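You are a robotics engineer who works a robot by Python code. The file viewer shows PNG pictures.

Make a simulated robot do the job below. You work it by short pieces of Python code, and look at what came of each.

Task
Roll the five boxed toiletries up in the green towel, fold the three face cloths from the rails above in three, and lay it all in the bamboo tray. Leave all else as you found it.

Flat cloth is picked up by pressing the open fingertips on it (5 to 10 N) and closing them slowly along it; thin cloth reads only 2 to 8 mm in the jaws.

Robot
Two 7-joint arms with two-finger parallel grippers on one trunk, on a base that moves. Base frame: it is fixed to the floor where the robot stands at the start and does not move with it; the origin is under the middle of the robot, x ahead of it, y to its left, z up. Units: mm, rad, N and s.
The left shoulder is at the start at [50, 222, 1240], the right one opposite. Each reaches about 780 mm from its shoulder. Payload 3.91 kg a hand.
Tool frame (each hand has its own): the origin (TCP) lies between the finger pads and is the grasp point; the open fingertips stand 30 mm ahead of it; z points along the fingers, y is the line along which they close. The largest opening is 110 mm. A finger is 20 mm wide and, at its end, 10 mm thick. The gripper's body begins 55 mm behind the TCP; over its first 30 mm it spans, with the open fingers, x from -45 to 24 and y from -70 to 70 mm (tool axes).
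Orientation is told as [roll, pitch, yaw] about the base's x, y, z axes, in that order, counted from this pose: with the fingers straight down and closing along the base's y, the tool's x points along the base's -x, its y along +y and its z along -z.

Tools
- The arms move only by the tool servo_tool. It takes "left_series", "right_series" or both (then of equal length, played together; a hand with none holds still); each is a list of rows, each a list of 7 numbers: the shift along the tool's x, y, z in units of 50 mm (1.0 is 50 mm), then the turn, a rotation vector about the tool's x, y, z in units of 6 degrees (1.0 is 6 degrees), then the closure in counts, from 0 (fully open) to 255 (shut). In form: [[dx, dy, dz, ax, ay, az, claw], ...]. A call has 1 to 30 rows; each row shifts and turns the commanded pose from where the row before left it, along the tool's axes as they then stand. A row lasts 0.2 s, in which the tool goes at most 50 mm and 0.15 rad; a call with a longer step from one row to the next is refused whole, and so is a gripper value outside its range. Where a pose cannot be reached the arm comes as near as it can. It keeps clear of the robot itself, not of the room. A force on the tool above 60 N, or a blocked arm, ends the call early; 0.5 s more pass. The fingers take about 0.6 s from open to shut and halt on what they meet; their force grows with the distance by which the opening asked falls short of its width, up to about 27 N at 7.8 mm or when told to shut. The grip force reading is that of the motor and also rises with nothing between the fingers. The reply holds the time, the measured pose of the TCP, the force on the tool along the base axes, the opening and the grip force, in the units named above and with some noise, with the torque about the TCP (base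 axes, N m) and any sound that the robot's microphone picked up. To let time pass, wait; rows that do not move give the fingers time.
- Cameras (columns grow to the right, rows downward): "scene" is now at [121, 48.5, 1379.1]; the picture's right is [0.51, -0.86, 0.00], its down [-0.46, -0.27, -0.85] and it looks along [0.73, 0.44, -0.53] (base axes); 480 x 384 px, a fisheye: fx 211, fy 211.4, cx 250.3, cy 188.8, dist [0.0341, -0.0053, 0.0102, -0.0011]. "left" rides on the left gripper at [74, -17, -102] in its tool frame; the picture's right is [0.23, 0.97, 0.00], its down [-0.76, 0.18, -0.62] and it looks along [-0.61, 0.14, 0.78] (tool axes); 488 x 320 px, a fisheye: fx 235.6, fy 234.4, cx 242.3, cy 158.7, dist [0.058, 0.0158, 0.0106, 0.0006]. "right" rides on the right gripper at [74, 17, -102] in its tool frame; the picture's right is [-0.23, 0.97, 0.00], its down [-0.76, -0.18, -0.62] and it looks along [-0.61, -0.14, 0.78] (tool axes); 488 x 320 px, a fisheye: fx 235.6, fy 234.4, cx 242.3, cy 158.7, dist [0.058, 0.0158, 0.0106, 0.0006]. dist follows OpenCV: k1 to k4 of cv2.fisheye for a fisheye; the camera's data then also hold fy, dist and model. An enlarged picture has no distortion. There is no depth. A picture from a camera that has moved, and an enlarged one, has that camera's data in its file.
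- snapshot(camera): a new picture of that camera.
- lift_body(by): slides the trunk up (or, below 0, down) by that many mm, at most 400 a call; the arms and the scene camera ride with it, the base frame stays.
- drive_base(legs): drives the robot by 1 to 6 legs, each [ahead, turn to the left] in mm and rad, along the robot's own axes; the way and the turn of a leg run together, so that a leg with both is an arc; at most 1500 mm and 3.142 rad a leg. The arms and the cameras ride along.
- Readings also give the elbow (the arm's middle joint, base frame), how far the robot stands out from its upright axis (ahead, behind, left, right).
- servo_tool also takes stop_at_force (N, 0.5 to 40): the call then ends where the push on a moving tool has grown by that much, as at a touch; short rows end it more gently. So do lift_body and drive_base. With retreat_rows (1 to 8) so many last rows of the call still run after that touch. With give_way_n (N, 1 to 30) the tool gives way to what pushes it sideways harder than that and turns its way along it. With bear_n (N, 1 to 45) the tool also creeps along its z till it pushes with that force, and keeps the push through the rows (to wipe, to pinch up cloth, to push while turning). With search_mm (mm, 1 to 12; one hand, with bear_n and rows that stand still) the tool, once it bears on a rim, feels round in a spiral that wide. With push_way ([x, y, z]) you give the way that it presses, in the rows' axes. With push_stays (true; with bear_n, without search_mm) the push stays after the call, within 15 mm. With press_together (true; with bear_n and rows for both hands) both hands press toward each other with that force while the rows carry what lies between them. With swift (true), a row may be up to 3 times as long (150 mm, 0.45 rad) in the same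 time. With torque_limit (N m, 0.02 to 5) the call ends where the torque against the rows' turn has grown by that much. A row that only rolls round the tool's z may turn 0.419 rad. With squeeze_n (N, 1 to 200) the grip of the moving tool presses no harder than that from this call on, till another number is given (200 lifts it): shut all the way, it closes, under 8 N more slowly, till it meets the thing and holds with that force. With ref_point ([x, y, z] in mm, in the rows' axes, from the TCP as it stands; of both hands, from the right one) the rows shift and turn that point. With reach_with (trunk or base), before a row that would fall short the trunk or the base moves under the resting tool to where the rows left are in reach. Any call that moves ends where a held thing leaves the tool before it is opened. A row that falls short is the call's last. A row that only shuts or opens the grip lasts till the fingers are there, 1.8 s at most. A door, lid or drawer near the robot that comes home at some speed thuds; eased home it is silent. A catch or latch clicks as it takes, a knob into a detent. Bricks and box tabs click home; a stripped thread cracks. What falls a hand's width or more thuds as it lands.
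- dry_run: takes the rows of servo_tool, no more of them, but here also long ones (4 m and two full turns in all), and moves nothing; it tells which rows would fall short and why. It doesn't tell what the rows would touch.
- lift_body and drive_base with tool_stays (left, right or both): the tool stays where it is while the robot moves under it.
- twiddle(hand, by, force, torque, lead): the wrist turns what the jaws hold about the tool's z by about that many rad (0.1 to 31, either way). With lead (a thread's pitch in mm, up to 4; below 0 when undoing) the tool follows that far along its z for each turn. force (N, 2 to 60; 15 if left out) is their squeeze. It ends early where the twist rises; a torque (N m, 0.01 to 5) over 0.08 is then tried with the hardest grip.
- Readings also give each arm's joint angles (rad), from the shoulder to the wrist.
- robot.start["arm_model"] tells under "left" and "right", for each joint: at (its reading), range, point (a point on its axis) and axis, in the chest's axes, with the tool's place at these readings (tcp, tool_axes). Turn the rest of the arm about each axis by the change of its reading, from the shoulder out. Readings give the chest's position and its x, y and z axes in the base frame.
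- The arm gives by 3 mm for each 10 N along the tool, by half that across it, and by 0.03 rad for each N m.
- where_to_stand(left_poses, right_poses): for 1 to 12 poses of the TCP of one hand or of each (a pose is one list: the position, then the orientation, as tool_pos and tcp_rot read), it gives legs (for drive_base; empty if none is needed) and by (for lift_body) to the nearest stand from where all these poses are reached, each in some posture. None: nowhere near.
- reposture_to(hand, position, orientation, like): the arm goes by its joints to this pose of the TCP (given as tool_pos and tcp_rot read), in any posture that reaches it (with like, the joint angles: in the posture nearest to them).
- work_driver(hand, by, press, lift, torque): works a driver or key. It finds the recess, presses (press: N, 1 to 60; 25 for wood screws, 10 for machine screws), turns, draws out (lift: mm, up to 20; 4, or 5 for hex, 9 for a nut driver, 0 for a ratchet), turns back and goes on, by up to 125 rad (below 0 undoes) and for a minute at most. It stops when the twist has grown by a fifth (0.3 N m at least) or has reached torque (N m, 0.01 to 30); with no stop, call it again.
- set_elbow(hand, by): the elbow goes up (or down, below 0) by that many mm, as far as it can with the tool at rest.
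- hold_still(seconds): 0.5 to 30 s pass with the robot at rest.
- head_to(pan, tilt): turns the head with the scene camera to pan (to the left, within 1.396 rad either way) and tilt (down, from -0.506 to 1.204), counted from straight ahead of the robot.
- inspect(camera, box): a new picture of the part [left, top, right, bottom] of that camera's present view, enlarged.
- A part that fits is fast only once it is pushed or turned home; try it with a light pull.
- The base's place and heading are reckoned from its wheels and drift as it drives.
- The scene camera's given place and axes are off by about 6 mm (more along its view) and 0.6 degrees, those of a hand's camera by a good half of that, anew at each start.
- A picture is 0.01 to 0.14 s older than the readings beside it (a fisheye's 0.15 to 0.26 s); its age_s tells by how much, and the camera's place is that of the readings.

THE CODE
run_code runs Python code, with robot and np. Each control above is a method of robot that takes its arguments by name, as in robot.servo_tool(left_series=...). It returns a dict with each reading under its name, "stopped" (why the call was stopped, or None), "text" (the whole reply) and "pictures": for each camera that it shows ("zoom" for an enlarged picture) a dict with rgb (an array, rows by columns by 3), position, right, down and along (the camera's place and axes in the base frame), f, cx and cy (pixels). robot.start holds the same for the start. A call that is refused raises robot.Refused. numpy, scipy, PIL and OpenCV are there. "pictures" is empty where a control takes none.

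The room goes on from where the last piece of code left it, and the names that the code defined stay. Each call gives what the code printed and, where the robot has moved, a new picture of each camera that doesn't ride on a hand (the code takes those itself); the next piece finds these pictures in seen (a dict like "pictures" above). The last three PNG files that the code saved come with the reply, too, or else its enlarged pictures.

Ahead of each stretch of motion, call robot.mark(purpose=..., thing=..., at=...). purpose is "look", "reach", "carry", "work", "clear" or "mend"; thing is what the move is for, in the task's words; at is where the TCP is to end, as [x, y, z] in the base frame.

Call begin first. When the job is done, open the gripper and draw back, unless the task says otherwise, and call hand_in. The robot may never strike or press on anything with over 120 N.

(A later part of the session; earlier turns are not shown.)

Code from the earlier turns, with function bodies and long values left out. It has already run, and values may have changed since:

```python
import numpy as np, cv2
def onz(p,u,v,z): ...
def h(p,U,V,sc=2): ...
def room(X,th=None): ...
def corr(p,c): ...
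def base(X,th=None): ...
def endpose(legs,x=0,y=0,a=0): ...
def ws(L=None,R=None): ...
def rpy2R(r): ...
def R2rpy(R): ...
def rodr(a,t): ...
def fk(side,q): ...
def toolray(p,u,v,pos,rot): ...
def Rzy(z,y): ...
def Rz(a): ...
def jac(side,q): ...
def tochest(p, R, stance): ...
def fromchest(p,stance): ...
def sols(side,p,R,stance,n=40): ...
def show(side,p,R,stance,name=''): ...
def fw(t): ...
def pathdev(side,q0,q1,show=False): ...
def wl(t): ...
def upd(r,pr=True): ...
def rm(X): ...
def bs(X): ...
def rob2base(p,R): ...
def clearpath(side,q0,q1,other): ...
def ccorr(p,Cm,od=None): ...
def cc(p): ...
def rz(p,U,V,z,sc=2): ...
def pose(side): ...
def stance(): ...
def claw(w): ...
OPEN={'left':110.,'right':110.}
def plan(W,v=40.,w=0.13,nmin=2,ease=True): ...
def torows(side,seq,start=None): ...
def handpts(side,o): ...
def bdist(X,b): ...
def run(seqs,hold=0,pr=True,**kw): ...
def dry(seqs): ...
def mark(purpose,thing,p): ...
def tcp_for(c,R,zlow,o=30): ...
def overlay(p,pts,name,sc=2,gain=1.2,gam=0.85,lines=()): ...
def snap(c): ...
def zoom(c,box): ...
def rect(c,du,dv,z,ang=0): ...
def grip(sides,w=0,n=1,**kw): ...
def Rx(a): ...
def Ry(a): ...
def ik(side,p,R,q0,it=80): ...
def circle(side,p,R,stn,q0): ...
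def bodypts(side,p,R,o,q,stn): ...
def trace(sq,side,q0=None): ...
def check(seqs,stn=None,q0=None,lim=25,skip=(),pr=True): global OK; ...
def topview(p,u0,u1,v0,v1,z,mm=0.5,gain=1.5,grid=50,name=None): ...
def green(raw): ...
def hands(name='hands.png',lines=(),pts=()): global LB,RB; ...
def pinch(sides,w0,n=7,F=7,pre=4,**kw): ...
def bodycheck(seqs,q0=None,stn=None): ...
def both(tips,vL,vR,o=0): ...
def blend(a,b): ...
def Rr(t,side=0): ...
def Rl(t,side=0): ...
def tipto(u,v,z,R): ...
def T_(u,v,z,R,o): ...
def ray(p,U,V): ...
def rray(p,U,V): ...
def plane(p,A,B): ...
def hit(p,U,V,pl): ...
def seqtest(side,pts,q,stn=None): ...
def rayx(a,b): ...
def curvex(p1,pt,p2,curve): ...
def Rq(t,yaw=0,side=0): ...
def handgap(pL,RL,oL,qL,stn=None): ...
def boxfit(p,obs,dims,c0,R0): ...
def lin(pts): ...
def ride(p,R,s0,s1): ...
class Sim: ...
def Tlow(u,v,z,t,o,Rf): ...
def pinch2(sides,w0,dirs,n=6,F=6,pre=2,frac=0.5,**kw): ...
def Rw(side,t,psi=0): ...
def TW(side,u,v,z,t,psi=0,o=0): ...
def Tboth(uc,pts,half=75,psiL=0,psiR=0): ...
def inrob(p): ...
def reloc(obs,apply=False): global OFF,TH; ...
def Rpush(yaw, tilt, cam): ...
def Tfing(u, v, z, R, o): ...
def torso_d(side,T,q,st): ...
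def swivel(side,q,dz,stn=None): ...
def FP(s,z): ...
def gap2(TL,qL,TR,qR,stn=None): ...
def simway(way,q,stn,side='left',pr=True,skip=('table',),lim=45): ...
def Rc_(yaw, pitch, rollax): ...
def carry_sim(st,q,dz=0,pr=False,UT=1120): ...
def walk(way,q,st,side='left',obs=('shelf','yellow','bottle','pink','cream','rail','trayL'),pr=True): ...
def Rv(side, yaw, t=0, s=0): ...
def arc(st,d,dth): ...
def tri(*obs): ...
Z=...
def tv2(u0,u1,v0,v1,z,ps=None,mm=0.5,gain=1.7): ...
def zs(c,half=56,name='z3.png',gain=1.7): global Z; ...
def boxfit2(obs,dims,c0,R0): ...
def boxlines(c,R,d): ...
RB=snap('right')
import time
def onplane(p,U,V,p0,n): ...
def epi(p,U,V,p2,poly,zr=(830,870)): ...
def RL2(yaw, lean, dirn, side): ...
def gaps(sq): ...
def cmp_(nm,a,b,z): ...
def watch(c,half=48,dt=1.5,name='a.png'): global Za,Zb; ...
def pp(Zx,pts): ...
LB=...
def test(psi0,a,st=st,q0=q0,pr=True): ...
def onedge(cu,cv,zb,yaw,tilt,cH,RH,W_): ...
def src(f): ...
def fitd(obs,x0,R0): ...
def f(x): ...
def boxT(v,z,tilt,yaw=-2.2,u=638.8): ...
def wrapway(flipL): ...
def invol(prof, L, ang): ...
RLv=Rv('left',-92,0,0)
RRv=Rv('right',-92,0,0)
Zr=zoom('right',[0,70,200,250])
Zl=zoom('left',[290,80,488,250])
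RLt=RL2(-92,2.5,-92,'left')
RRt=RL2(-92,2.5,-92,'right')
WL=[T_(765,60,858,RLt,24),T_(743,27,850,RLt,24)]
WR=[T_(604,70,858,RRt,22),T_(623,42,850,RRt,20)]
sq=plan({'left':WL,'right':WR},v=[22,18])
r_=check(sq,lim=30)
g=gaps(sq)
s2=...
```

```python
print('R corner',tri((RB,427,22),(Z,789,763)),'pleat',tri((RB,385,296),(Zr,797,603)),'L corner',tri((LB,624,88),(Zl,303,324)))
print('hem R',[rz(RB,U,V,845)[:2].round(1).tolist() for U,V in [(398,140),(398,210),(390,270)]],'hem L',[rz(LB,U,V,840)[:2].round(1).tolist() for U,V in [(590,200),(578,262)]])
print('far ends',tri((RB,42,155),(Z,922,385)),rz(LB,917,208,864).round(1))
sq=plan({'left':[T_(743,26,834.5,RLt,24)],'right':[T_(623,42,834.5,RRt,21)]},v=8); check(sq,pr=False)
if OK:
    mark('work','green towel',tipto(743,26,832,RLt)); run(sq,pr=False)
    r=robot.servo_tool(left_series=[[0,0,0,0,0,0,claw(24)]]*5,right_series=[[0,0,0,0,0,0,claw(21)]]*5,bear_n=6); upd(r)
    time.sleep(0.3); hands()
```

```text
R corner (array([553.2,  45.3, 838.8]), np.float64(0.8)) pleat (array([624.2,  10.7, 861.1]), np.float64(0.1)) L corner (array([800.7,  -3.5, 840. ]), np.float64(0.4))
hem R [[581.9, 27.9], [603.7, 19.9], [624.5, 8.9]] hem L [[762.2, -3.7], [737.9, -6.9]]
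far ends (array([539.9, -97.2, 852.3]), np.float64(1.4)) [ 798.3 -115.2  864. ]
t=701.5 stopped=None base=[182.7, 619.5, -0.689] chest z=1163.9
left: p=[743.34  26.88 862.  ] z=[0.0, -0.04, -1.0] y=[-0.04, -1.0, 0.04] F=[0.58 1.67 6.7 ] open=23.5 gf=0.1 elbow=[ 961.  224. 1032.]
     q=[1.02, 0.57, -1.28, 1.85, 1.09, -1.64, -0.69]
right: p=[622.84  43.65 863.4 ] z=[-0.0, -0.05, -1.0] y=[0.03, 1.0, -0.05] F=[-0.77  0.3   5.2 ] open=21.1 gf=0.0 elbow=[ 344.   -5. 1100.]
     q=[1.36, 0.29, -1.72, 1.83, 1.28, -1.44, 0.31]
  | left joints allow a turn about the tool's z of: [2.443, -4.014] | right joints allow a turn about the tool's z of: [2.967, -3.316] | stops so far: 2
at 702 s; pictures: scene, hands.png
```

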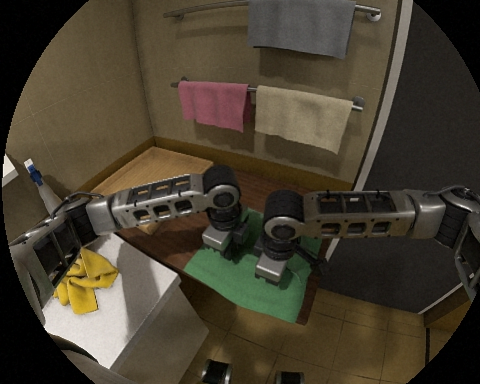

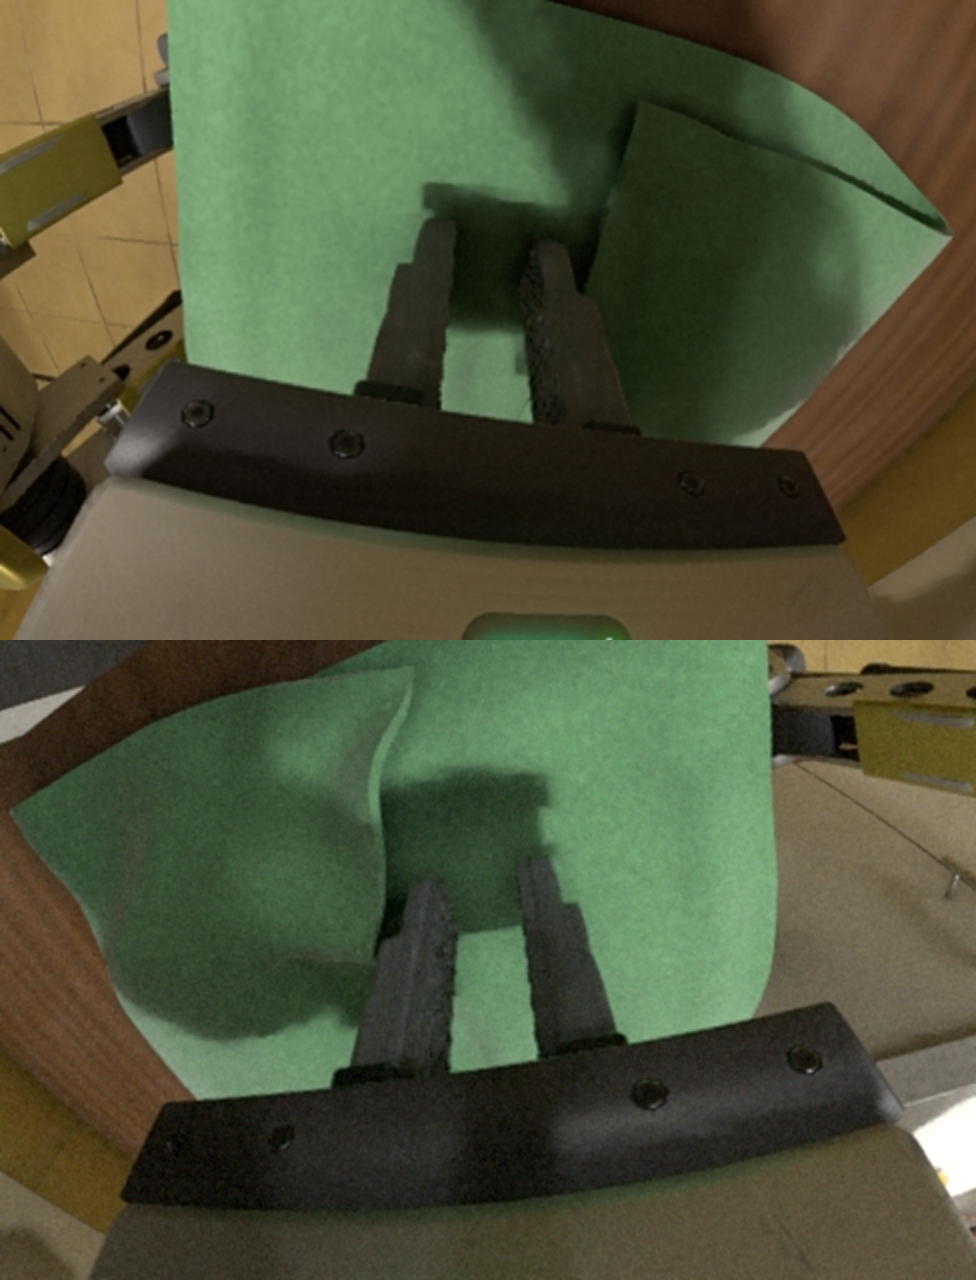

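```python
def spread(wL0,wL1,wR0,wR1,n,**kw):
    L=[[0,(wL1-wL0)/2/n/50,0,0,0,0,claw(w)] for w in np.linspace(wL0,wL1,n+1)[1:]]
    R_=[[0,-(wR1-wR0)/2/n/50,0,0,0,0,claw(w)] for w in np.linspace(wR0,wR1,n+1)[1:]]
    r=robot.servo_tool(left_series=L+[[0]*6+[L[-1][6]]]*1,right_series=R_+[[0]*6+[R_[-1][6]]]*1,**kw); OPEN['left']=wL1; OPEN['right']=wR1; return upd(r)
r=spread(24,60,21,70,9)
time.sleep(0.3); zs((680,-50,840),half=64,name='z3.png',gain=1.8); hands()
```

```text
t=703.8 stopped=None base=[182.7, 619.5, -0.689] chest z=1163.9
left: p=[741.59   9.59 862.5 ] z=[0.0, -0.04, -1.0] y=[-0.04, -1.0, 0.04] F=[0.57 4.26 6.1 ] open=57.8 gf=0.5 elbow=[ 952.  213. 1034.]
     q=[1.04, 0.52, -1.27, 1.76, 1.1, -1.64, -0.73]
right: p=[622.76  20.76 864.3 ] z=[0.0, -0.04, -1.0] y=[0.03, 1.0, -0.04] F=[-0.42  3.37  3.9 ] open=67.8 gf=0.7 elbow=[ 340.   -6. 1102.]
     q=[1.36, 0.3, -1.71, 1.76, 1.3, -1.43, 0.22]
  | left joints allow a turn about the tool's z of: [2.269, -4.014] | right joints allow a turn about the tool's z of: [3.142, -3.142] | stops so far: 2
at 704 s; pictures: scene, z3.png, hands.png
```

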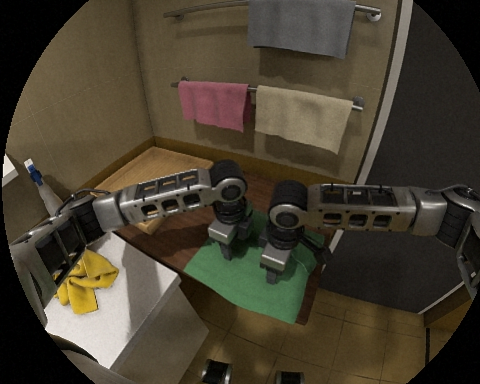

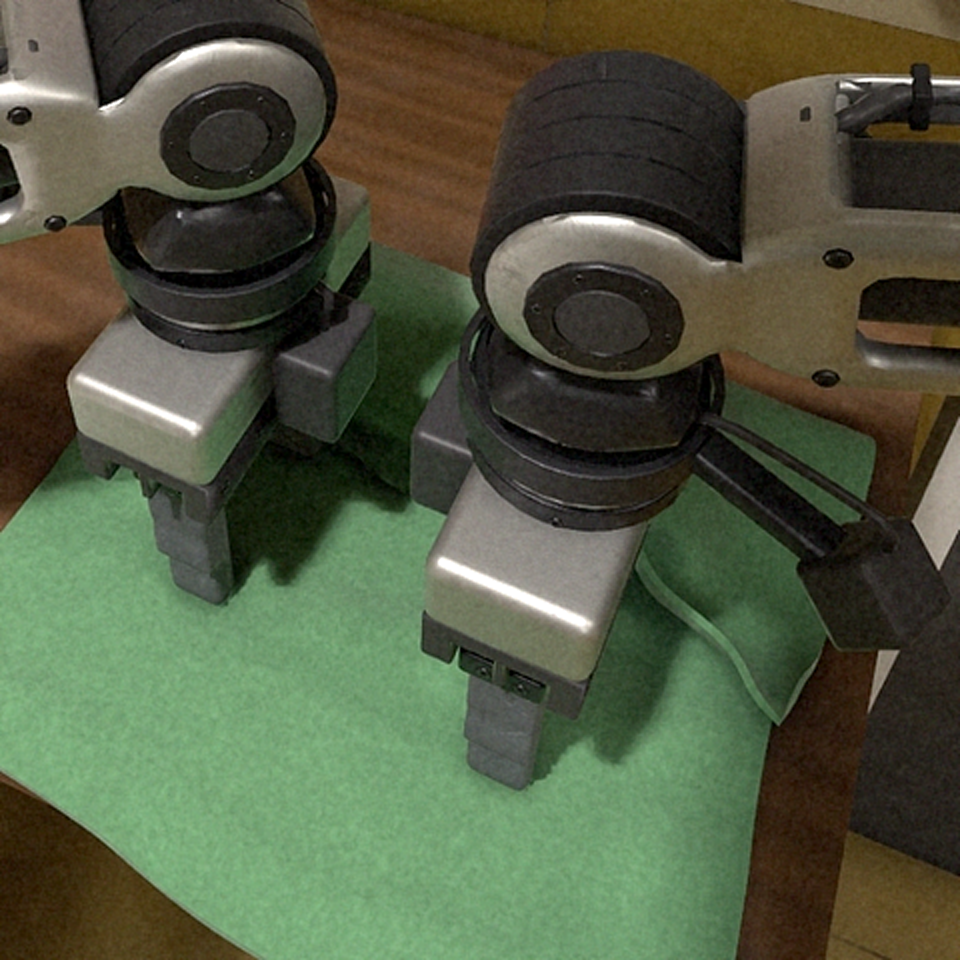

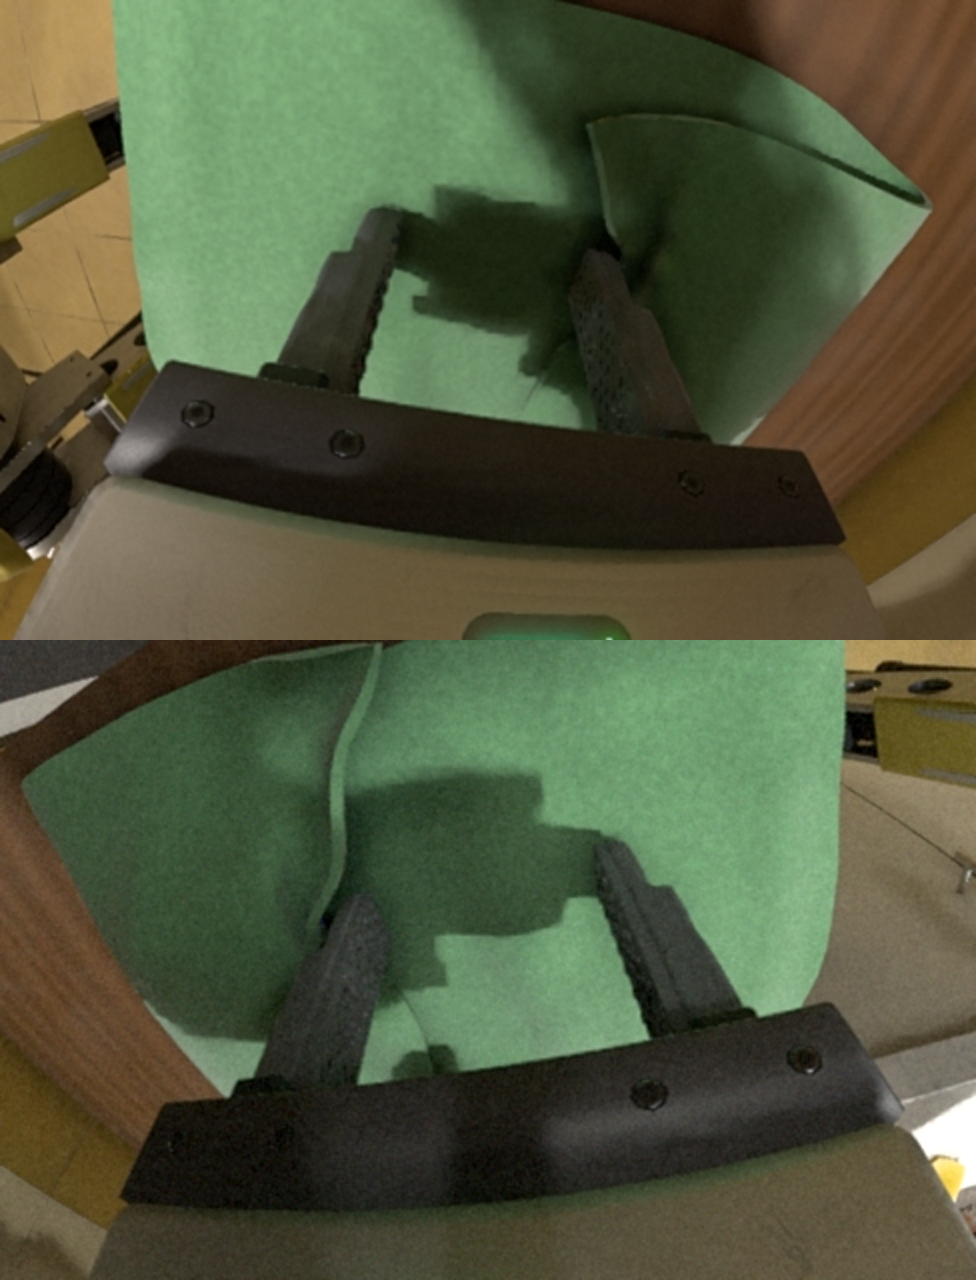

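```python
print('before: far ends',rz(LB,931,207,864).round(1),rz(RB,22,143,852).round(1),'corners',rz(LB,587,124,840).round(1),rz(RB,381,4,840).round(1))
r=spread(60,80,70,92,6)
time.sleep(0.3); zs((680,-60,840),half=64,name='z3.png',gain=1.8); hands()
```

```text
before: far ends [ 801.5 -115.3  864. ] [ 533.  -105.5  852. ] corners [788.9  -9.3 840. ] [544.   16.1 840. ]
t=705.3 stopped=None base=[182.7, 619.5, -0.689] chest z=1163.9
left: p=[741.73   0.29 863.1 ] z=[0.0, -0.04, -1.0] y=[-0.04, -1.0, 0.04] F=[-0.6   3.99  5.8 ] open=79.9 gf=0.0 elbow=[ 949.  208. 1035.]
     q=[1.05, 0.51, -1.27, 1.72, 1.1, -1.64, -0.75]
right: p=[622.09   9.82 864.8 ] z=[-0.0, -0.04, -1.0] y=[0.03, 1.0, -0.04] F=[0.87 2.94 2.2 ] open=91.3 gf=0.1 elbow=[ 339.   -6. 1103.]
     q=[1.37, 0.31, -1.7, 1.73, 1.31, -1.42, 0.19]
  | left joints allow a turn about the tool's z of: [2.269, -4.014] | right joints allow a turn about the tool's z of: [3.142, -3.142] | stops so far: 2
at 705 s; pictures: scene, z3.png, hands.png
```

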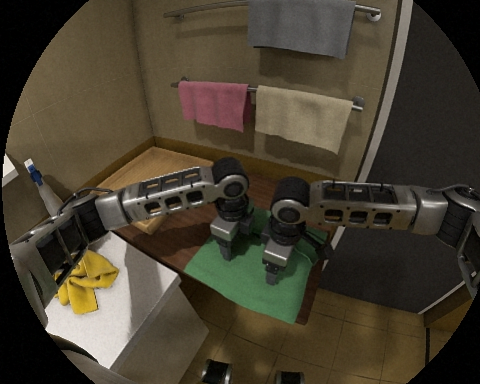

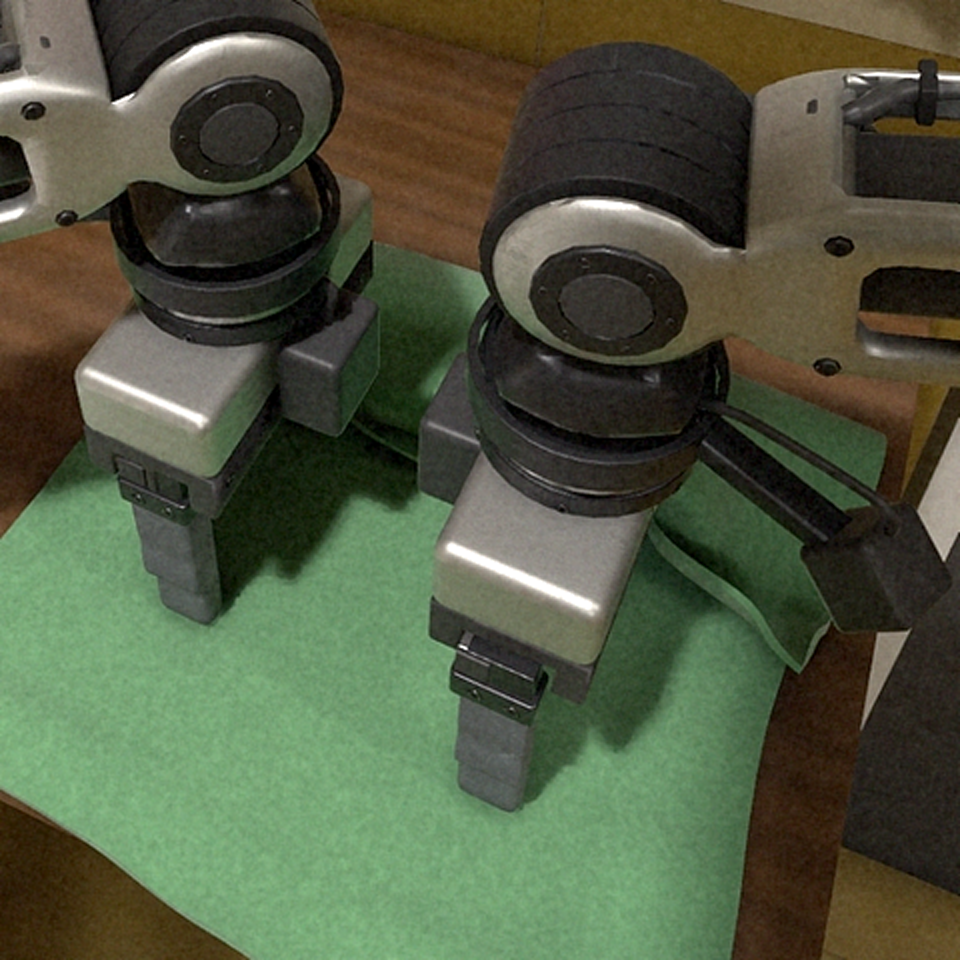

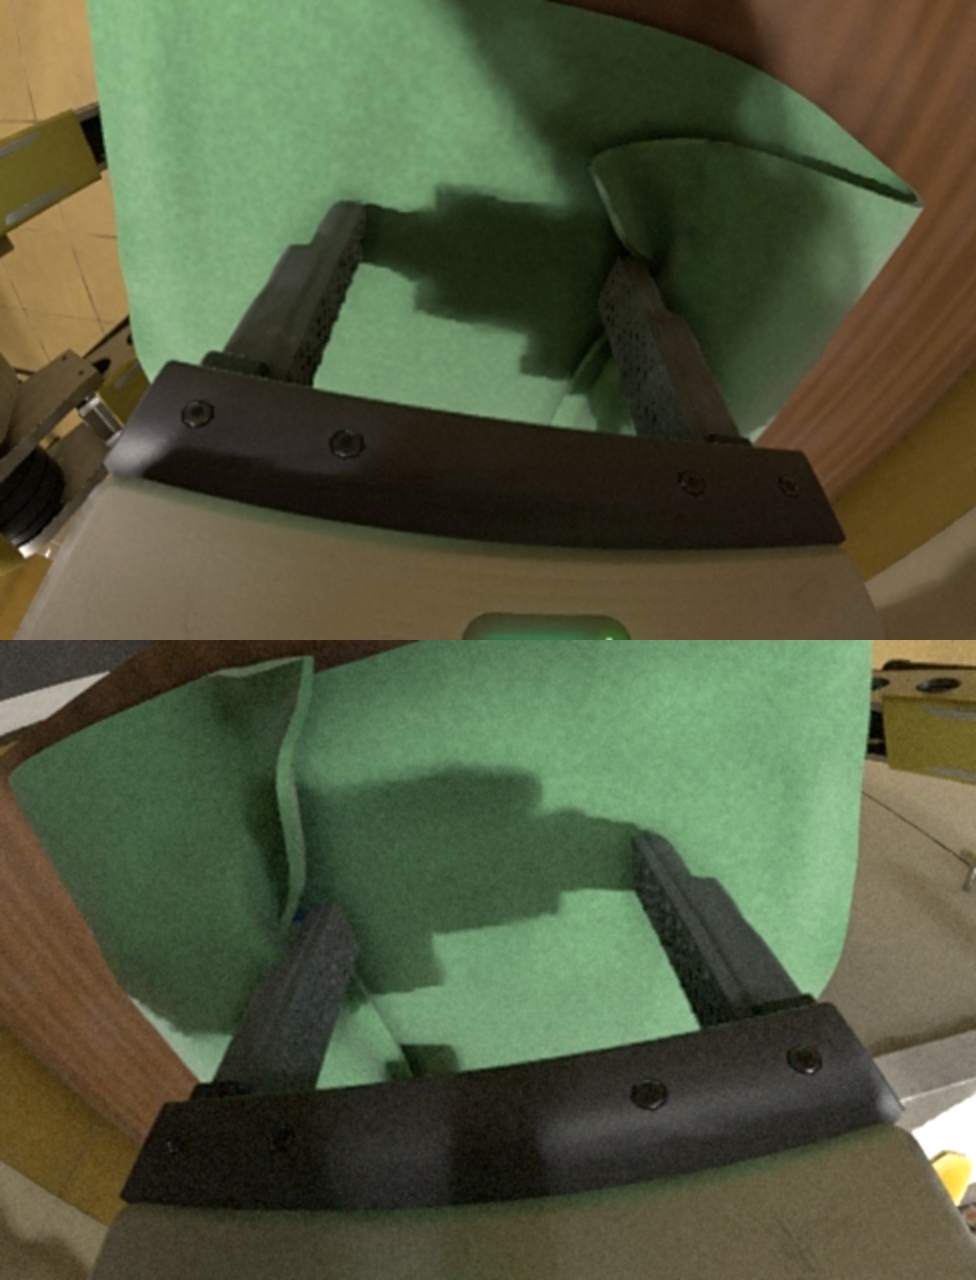

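```python
print('far ends',rz(LB,922,206,864).round(1),tri((RB,10,135),(Z,886,440)),'corners',rz(LB,591,162,838).round(1),tri((RB,312,16),(Z,802,672)))
for z in(860,): print('far boundary',z,[rz(Z,U,V,z)[:2].round(1).tolist() for U,V in [(378,244),(430,256),(478,271),(740,375),(800,402)]],[rz(RB,U,V,z)[:2].round(1).tolist() for U,V in [(60,235),(100,315),(132,358),(198,445)]],[rz(LB,U,V,z)[:2].round(1).tolist() for U,V in [(870,285),(815,372),(758,442)]])
print('near edge',[rz(Z,U,V,832)[:2].round(1).tolist() for U,V in [(0,793),(110,860),(245,958)]])
print('hem mid',rz(LB,552,425,836).round(1),rz(RB,405,420,836).round(1),rz(Z,415,460,838).round(1))
Zr=zoom('right',[60,60,240,230]); overlay(Zr,[],'a.png',gain=2.2)
Zl=zoom('left',[250,50,440,230]); overlay(Zl,[],'b.png',gain=2.2);
```

```text
far ends [ 800.9 -121.5  864. ] (array([ 530.4, -109.6,  859.7]), np.float64(1.2)) corners [778.1 -23.9 838. ] (array([541.6,  -8.4, 851.1]), np.float64(0.8))
far boundary 860 [[745.7, -124.8], [722.7, -127.5], [701.0, -127.8], [588.2, -117.8], [564.3, -114.2]] [[563.3, -116.2], [595.3, -126.1], [616.6, -128.0], [670.3, -136.2]] [[769.1, -126.5], [728.3, -130.6], [685.1, -130.9]]
near edge [[767.4, 128.5], [724.4, 131.5], [673.5, 138.6]]
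hem mid [661.  -45.6 836. ] [694.8 -46.3 836. ] [694.  -42.8 838. ]
at 705 s; pictures: a.png, b.png
```

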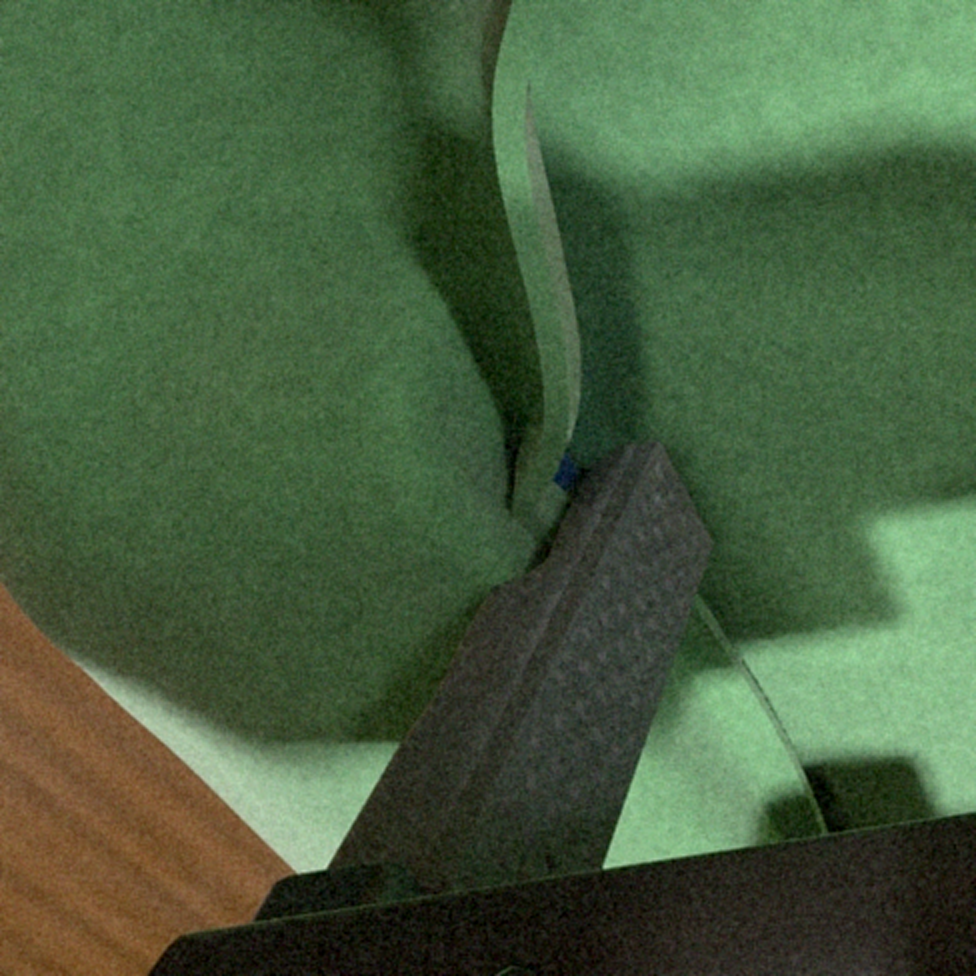

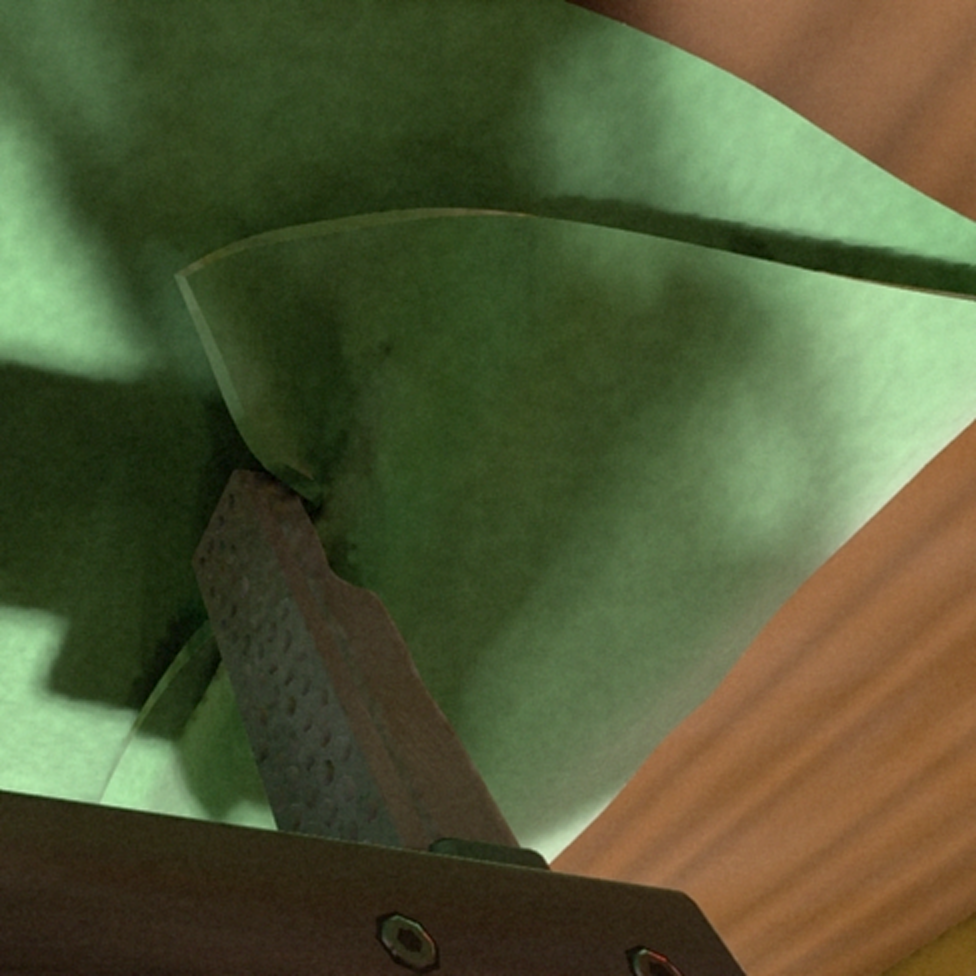

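```python
r=spread(80,94,92,100,3)
time.sleep(0.3); zs((680,-60,840),half=64,name='z3.png',gain=1.8); hands()
```

```text
t=706.2 stopped=None base=[182.7, 619.5, -0.689] chest z=1163.9
left: p=[741.54  -6.7  863.7 ] z=[-0.0, -0.04, -1.0] y=[-0.04, -1.0, 0.04] F=[-0.58  3.85  6.  ] open=92.3 gf=0.0 elbow=[ 945.  205. 1035.]
     q=[1.05, 0.49, -1.27, 1.7, 1.1, -1.63, -0.76]
right: p=[622.36   6.07 865.2 ] z=[-0.0, -0.04, -1.0] y=[0.03, 1.0, -0.04] F=[0.29 2.13 3.9 ] open=99.4 gf=0.1 elbow=[ 339.   -6. 1103.]
     q=[1.37, 0.31, -1.7, 1.72, 1.31, -1.42, 0.18]
  | left joints allow a turn about the tool's z of: [2.269, -4.014] | right joints allow a turn about the tool's z of: [3.142, -3.142] | stops so far: 2
at 706 s; pictures: scene, z3.png, hands.png
```

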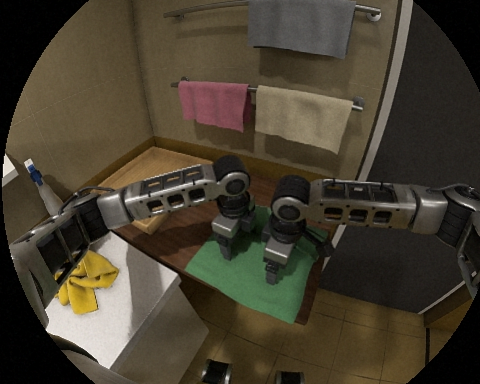

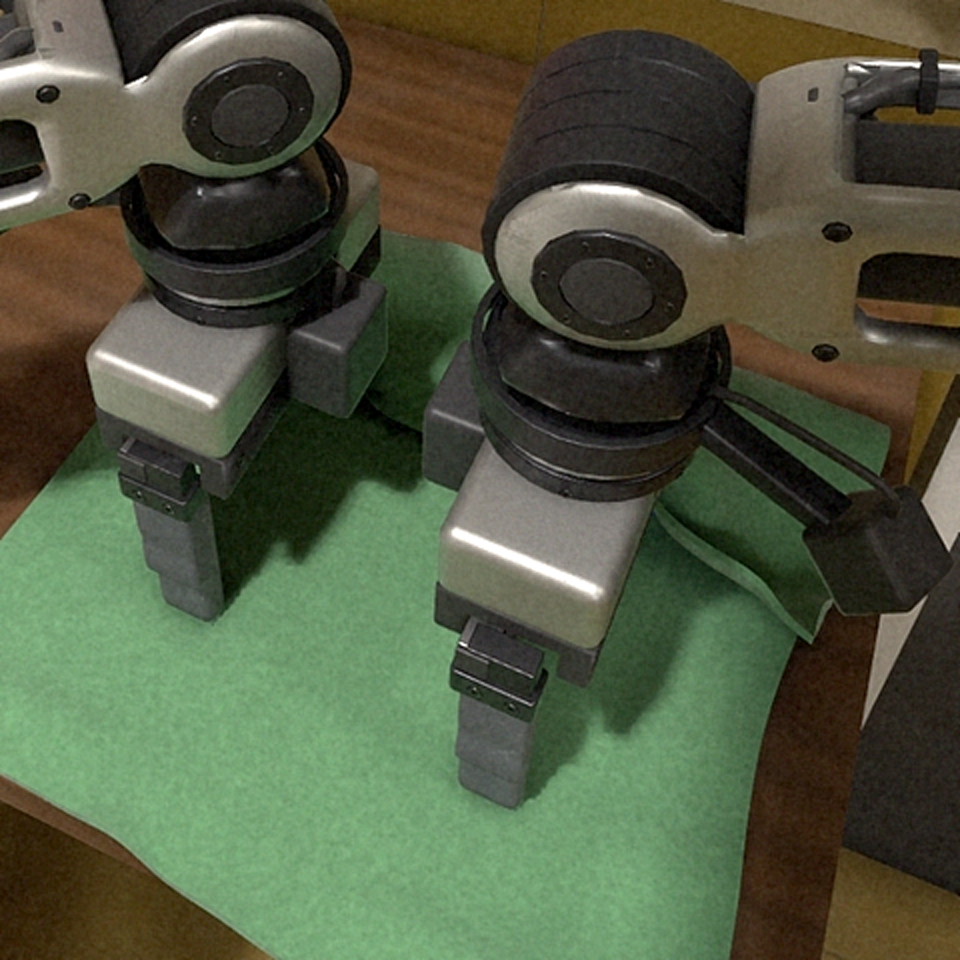

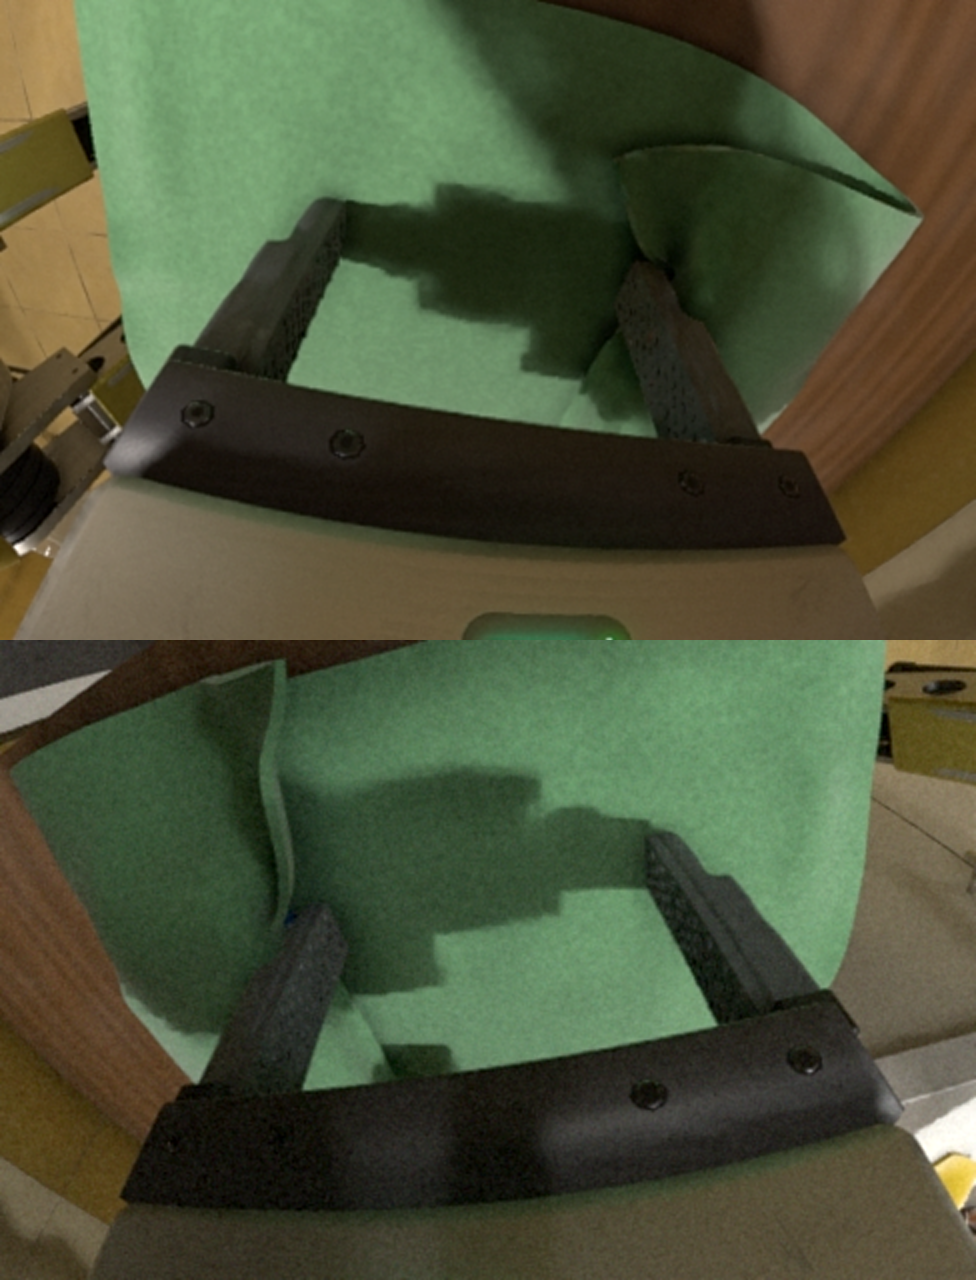

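```python
pL,RL_=pose('left'); pR,RR_=pose('right'); tL=pL+30*RL_[:,2]; tR=pR+30*RR_[:,2]
WL=[T_(tL[0],tL[1]+4,tL[2]+5,RL_,84),T_(tL[0]+3,tL[1]+22,858,RL_,66),T_(783,90,858,RLv,28)]
WR=[T_(tR[0],tR[1]+4,tR[2]+5,RR_,91),T_(tR[0]-3,tR[1]+22,858,RR_,70),T_(586,99,858,RRv,28)]
sq=plan({'left':WL,'right':WR},v=[7,18,26]); r_=check(sq,lim=30); g=gaps(sq); print(g)
if OK and g[0]>12:
    mark('reach','green towel',tipto(784,94,833,RLv)); run(sq,hold=1)
    time.sleep(0.3); zs((680,-20,840),half=80,name='z3.png',gain=1.8); hands()
```

```text
left rows 8 ikerr 0.0 margin 0.3 J 6 q [0.99, 0.8, -1.21, 2.1, 1.19, -1.7, -0.66] elbow [1005.  273. 1048.]
     {('tip', 'table'): (2.8, 0), ('fing', 'table'): (27.6, 0)}
right rows 8 ikerr 0.0 margin 0.42 J 4 q [1.37, 0.38, -1.7, 2.1, 1.31, -1.49, 0.47] elbow [ 318.   -4. 1105.]
     {('tip', 'table'): (4.3, 0), ('fing', 'table'): (29.1, 0)}
(28, 'wrist', 'wrist')
t=708.4 stopped=None base=[182.7, 619.5, -0.689] chest z=1164.6
left: p=[783.25  88.82 885.1 ] z=[0.0, -0.0, -1.0] y=[-0.03, -1.0, 0.0] F=[-0.21 -0.47 -0.1 ] open=28.4 gf=0.1 elbow=[1004.  273. 1047.]
     q=[0.98, 0.79, -1.22, 2.1, 1.18, -1.7, -0.66]
right: p=[585.45  97.51 885.8 ] z=[-0.0, -0.0, -1.0] y=[0.04, 1.0, -0.0] F=[-0.4   0.65 -0.4 ] open=28.4 gf=0.1 elbow=[ 318.   -6. 1105.]
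     q=[1.37, 0.38, -1.7, 2.1, 1.3, -1.49, 0.48]
  | left joints allow a turn about the tool's z of: [2.443, -3.84] | right joints allow a turn about the tool's z of: [2.793, -3.491] | stops so far: 2
   err {'left': [0.2, -1.2, -2.9], 'right': [-0.6, -1.5, -2.2]}
at 708 s; pictures: scene, z3.png, hands.png
```

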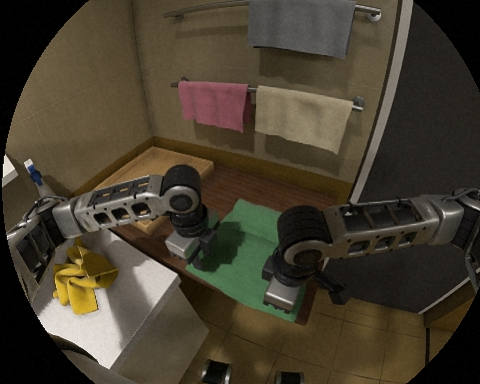

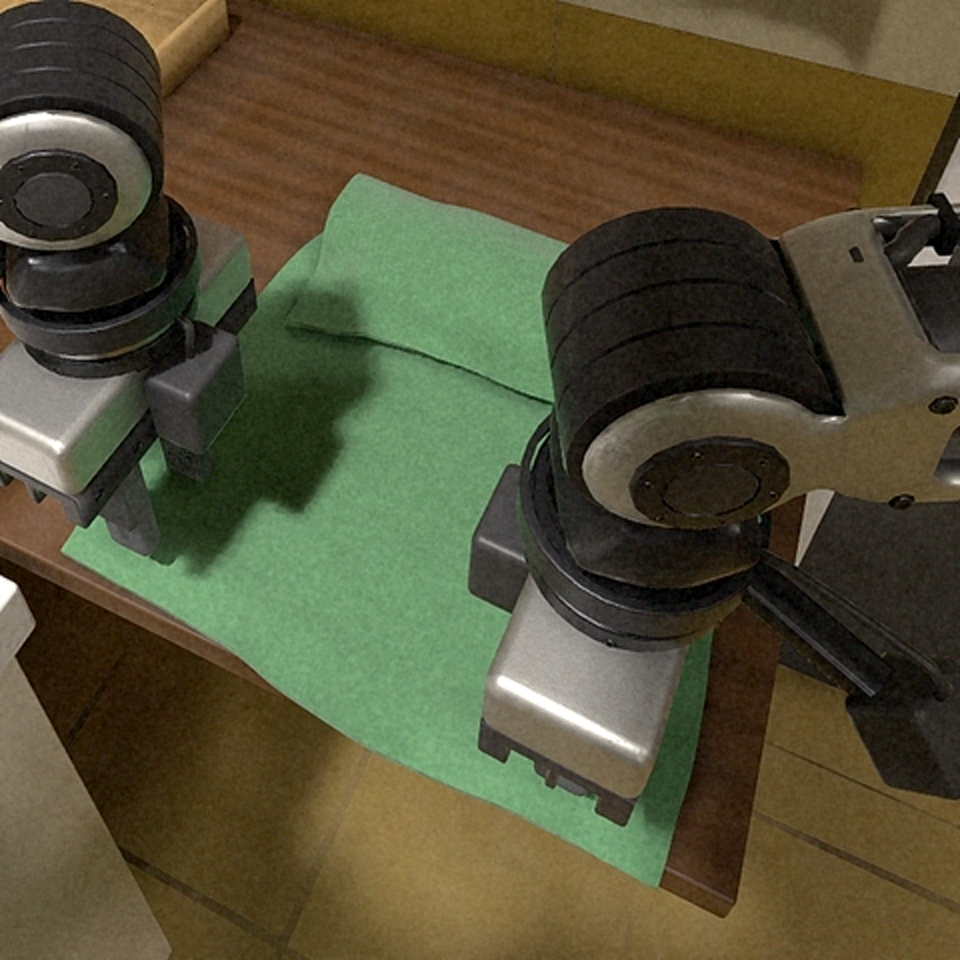

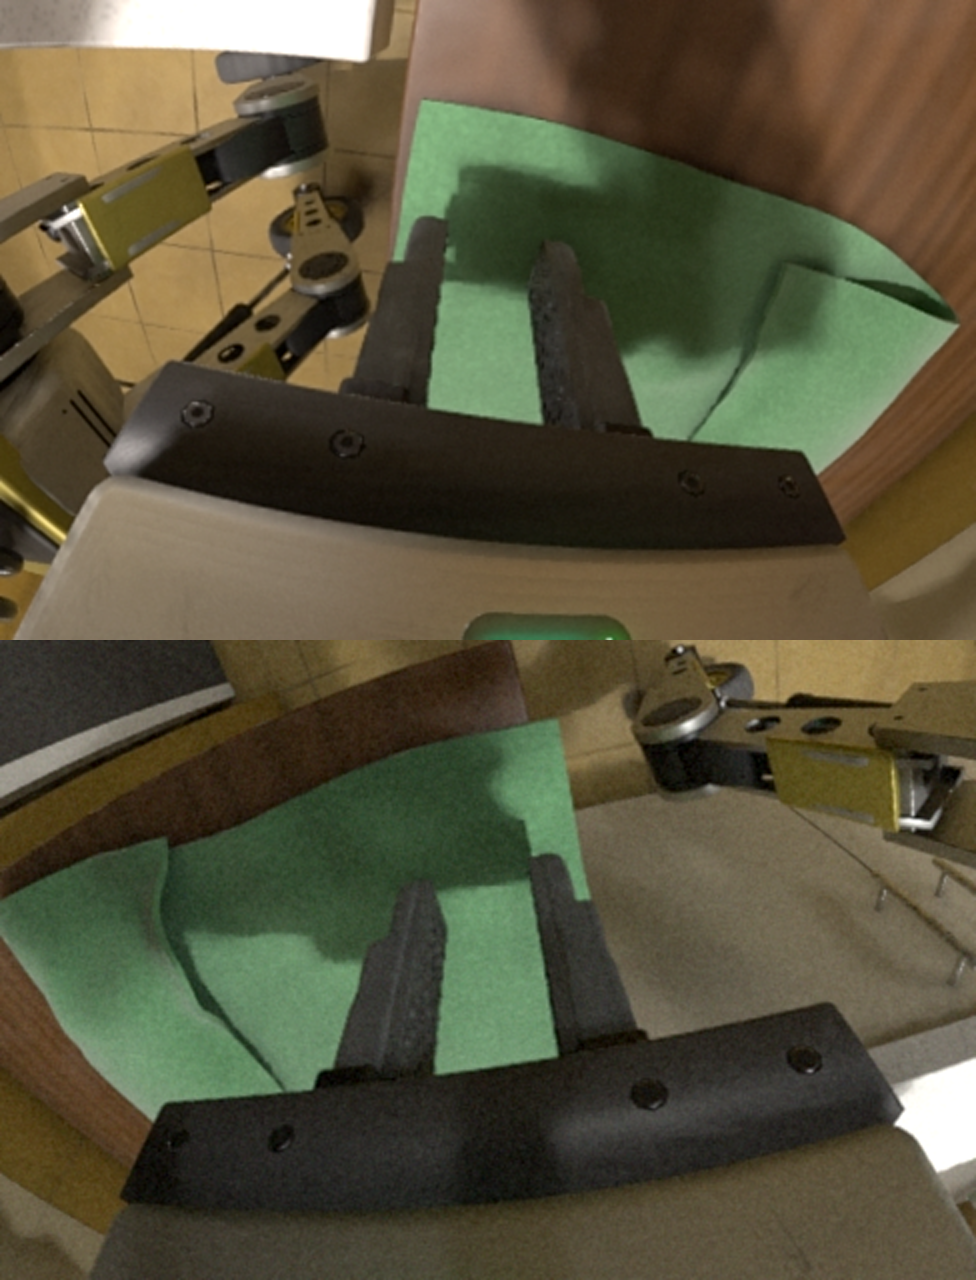

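```python
Z24=Z
print('L corner',tri((LB,786,263),(Z,286,325)),'far end',tri((LB,959,322),(Z,359,173)))
hemS=[(286,325),(350,335),(420,352),(480,376),(552,402)]
hemL=[(786,263),(765,315),(750,350),(720,400),(690,438)]
hemR=[(166,197),(160,270),(175,320),(198,368),(240,410),(283,450)]
for z in(840,850):
    print(z,'S',[rz(Z,U,V,z)[:2].round().tolist() for U,V in hemS],'\n  L',[rz(LB,U,V,z)[:2].round().tolist() for U,V in hemL],'\n  R',[rz(RB,U,V,z)[:2].round().tolist() for U,V in hemR])
print('far boundary 860',[rz(Z,U,V,860)[:2].round(1).tolist() for U,V in [(359,173),(430,199),(470,208),(520,228),(568,244)]],[rz(RB,U,V,860)[:2].round(1).tolist() for U,V in [(0,262),(45,350),(75,410),(153,482)]],[rz(LB,U,V,860)[:2].round(1).tolist() for U,V in [(910,385),(822,473)]])
print('near edge L',[rz(LB,U,V,832)[:2].round(1).tolist() for U,V in [(422,99),(395,258)]],'near edge R',[rz(RB,U,V,832)[:2].round(1).tolist() for U,V in [(558,79),(589,258)]],'scene',[rz(Z,U,V,832)[:2].round(1).tolist() for U,V in [(61,550),(240,657),(350,738),(480,797),(657,887)]])
```

```text
L corner (array([793. , -35.9, 836. ]), np.float64(0.1)) far end (array([ 798.6, -138.1,  858.8]), np.float64(1.4))
840 S [[791.0, -33.0], [757.0, -41.0], [718.0, -47.0], [684.0, -46.0], [645.0, -46.0]] 
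  L [[795.0, -32.0], [768.0, -37.0], [748.0, -42.0], [714.0, -44.0], [683.0, -43.0]] 
  R [[536.0, -11.0], [562.0, -36.0], [587.0, -47.0], [616.0, -55.0], [648.0, -51.0], [684.0, -47.0]]
850 S [[786.0, -26.0], [753.0, -34.0], [715.0, -40.0], [681.0, -39.0], [644.0, -39.0]] 
  L [[799.0, -23.0], [774.0, -28.0], [756.0, -32.0], [724.0, -34.0], [695.0, -33.0]] 
  R [[534.0, -2.0], [559.0, -25.0], [582.0, -35.0], [609.0, -43.0], [639.0, -40.0], [673.0, -35.0]]
far boundary 860 [[799.2, -138.6], [751.5, -136.0], [727.5, -138.9], [695.7, -135.8], [667.1, -135.3]] [[524.8, -96.1], [570.9, -116.5], [610.6, -139.0], [678.5, -139.5]] [[757.4, -137.1], [681.1, -135.0]]
near edge L [[821.6, 117.5], [759.7, 120.2]] near edge R [[542.7, 134.1], [611.1, 132.6]] scene [[823.4, 117.0], [725.0, 123.6], [668.9, 132.2], [614.3, 130.0], [545.5, 130.1]]
at 708 s; pictures: none, as the robot has not moved
```

```python
sq=plan({'left':[T_(786,93,844,RLv,28),T_(786,93.5,836,RLv,28)],'right':[T_(583,101,844,RRv,28),T_(583,101.5,836,RRv,28)]},v=10); check(sq,lim=30)
if OK:
    run(sq,pr=False); print(pose('left')[0],pose('right')[0])
    r=pinch2(['left','right'],28,{'left':(0,-1,0),'right':(0,-1,0)},n=6,F=7,pre=4,frac=0.3)
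    time.sleep(0.3); hands()
```

```text
left rows 4 ikerr 0.0001 margin 0.32 J 6 q [0.94, 0.81, -1.24, 2.09, 1.13, -1.65, -0.68] elbow [1006.  280. 1041.]
     {('tip', 'table'): (6.0, 3)}
right rows 4 ikerr 0.0001 margin 0.41 J 4 q [1.33, 0.38, -1.74, 2.09, 1.25, -1.46, 0.47] elbow [ 316.   -3. 1094.]
     {('tip', 'table'): (6.0, 3)}
[785.78  92.9  866.1 ] [583.31 101.24 865.6 ]
t=712.1 stopped=None base=[182.7, 619.5, -0.689] chest z=1164.6
left: p=[785.41  87.03 862.2 ] z=[0.0, 0.0, -1.0] y=[-0.04, -1.0, 0.0] F=[0.03 3.66 6.6 ] open=4.3 gf=4.9 elbow=[1002.  277. 1039.]
     q=[0.94, 0.79, -1.24, 2.06, 1.13, -1.65, -0.69]
right: p=[583.53  95.68 862.7 ] z=[0.01, 0.0, -1.0] y=[0.03, 1.0, 0.0] F=[-2.5  4.6  5.8] open=4.9 gf=4.0 elbow=[ 314.   -3. 1092.]
     q=[1.32, 0.39, -1.74, 2.07, 1.25, -1.45, 0.44]
  | left joints allow a turn about the tool's z of: [2.443, -3.84] | right joints allow a turn about the tool's z of: [2.793, -3.491] | stops so far: 2
at 712 s; pictures: scene, hands.png
```

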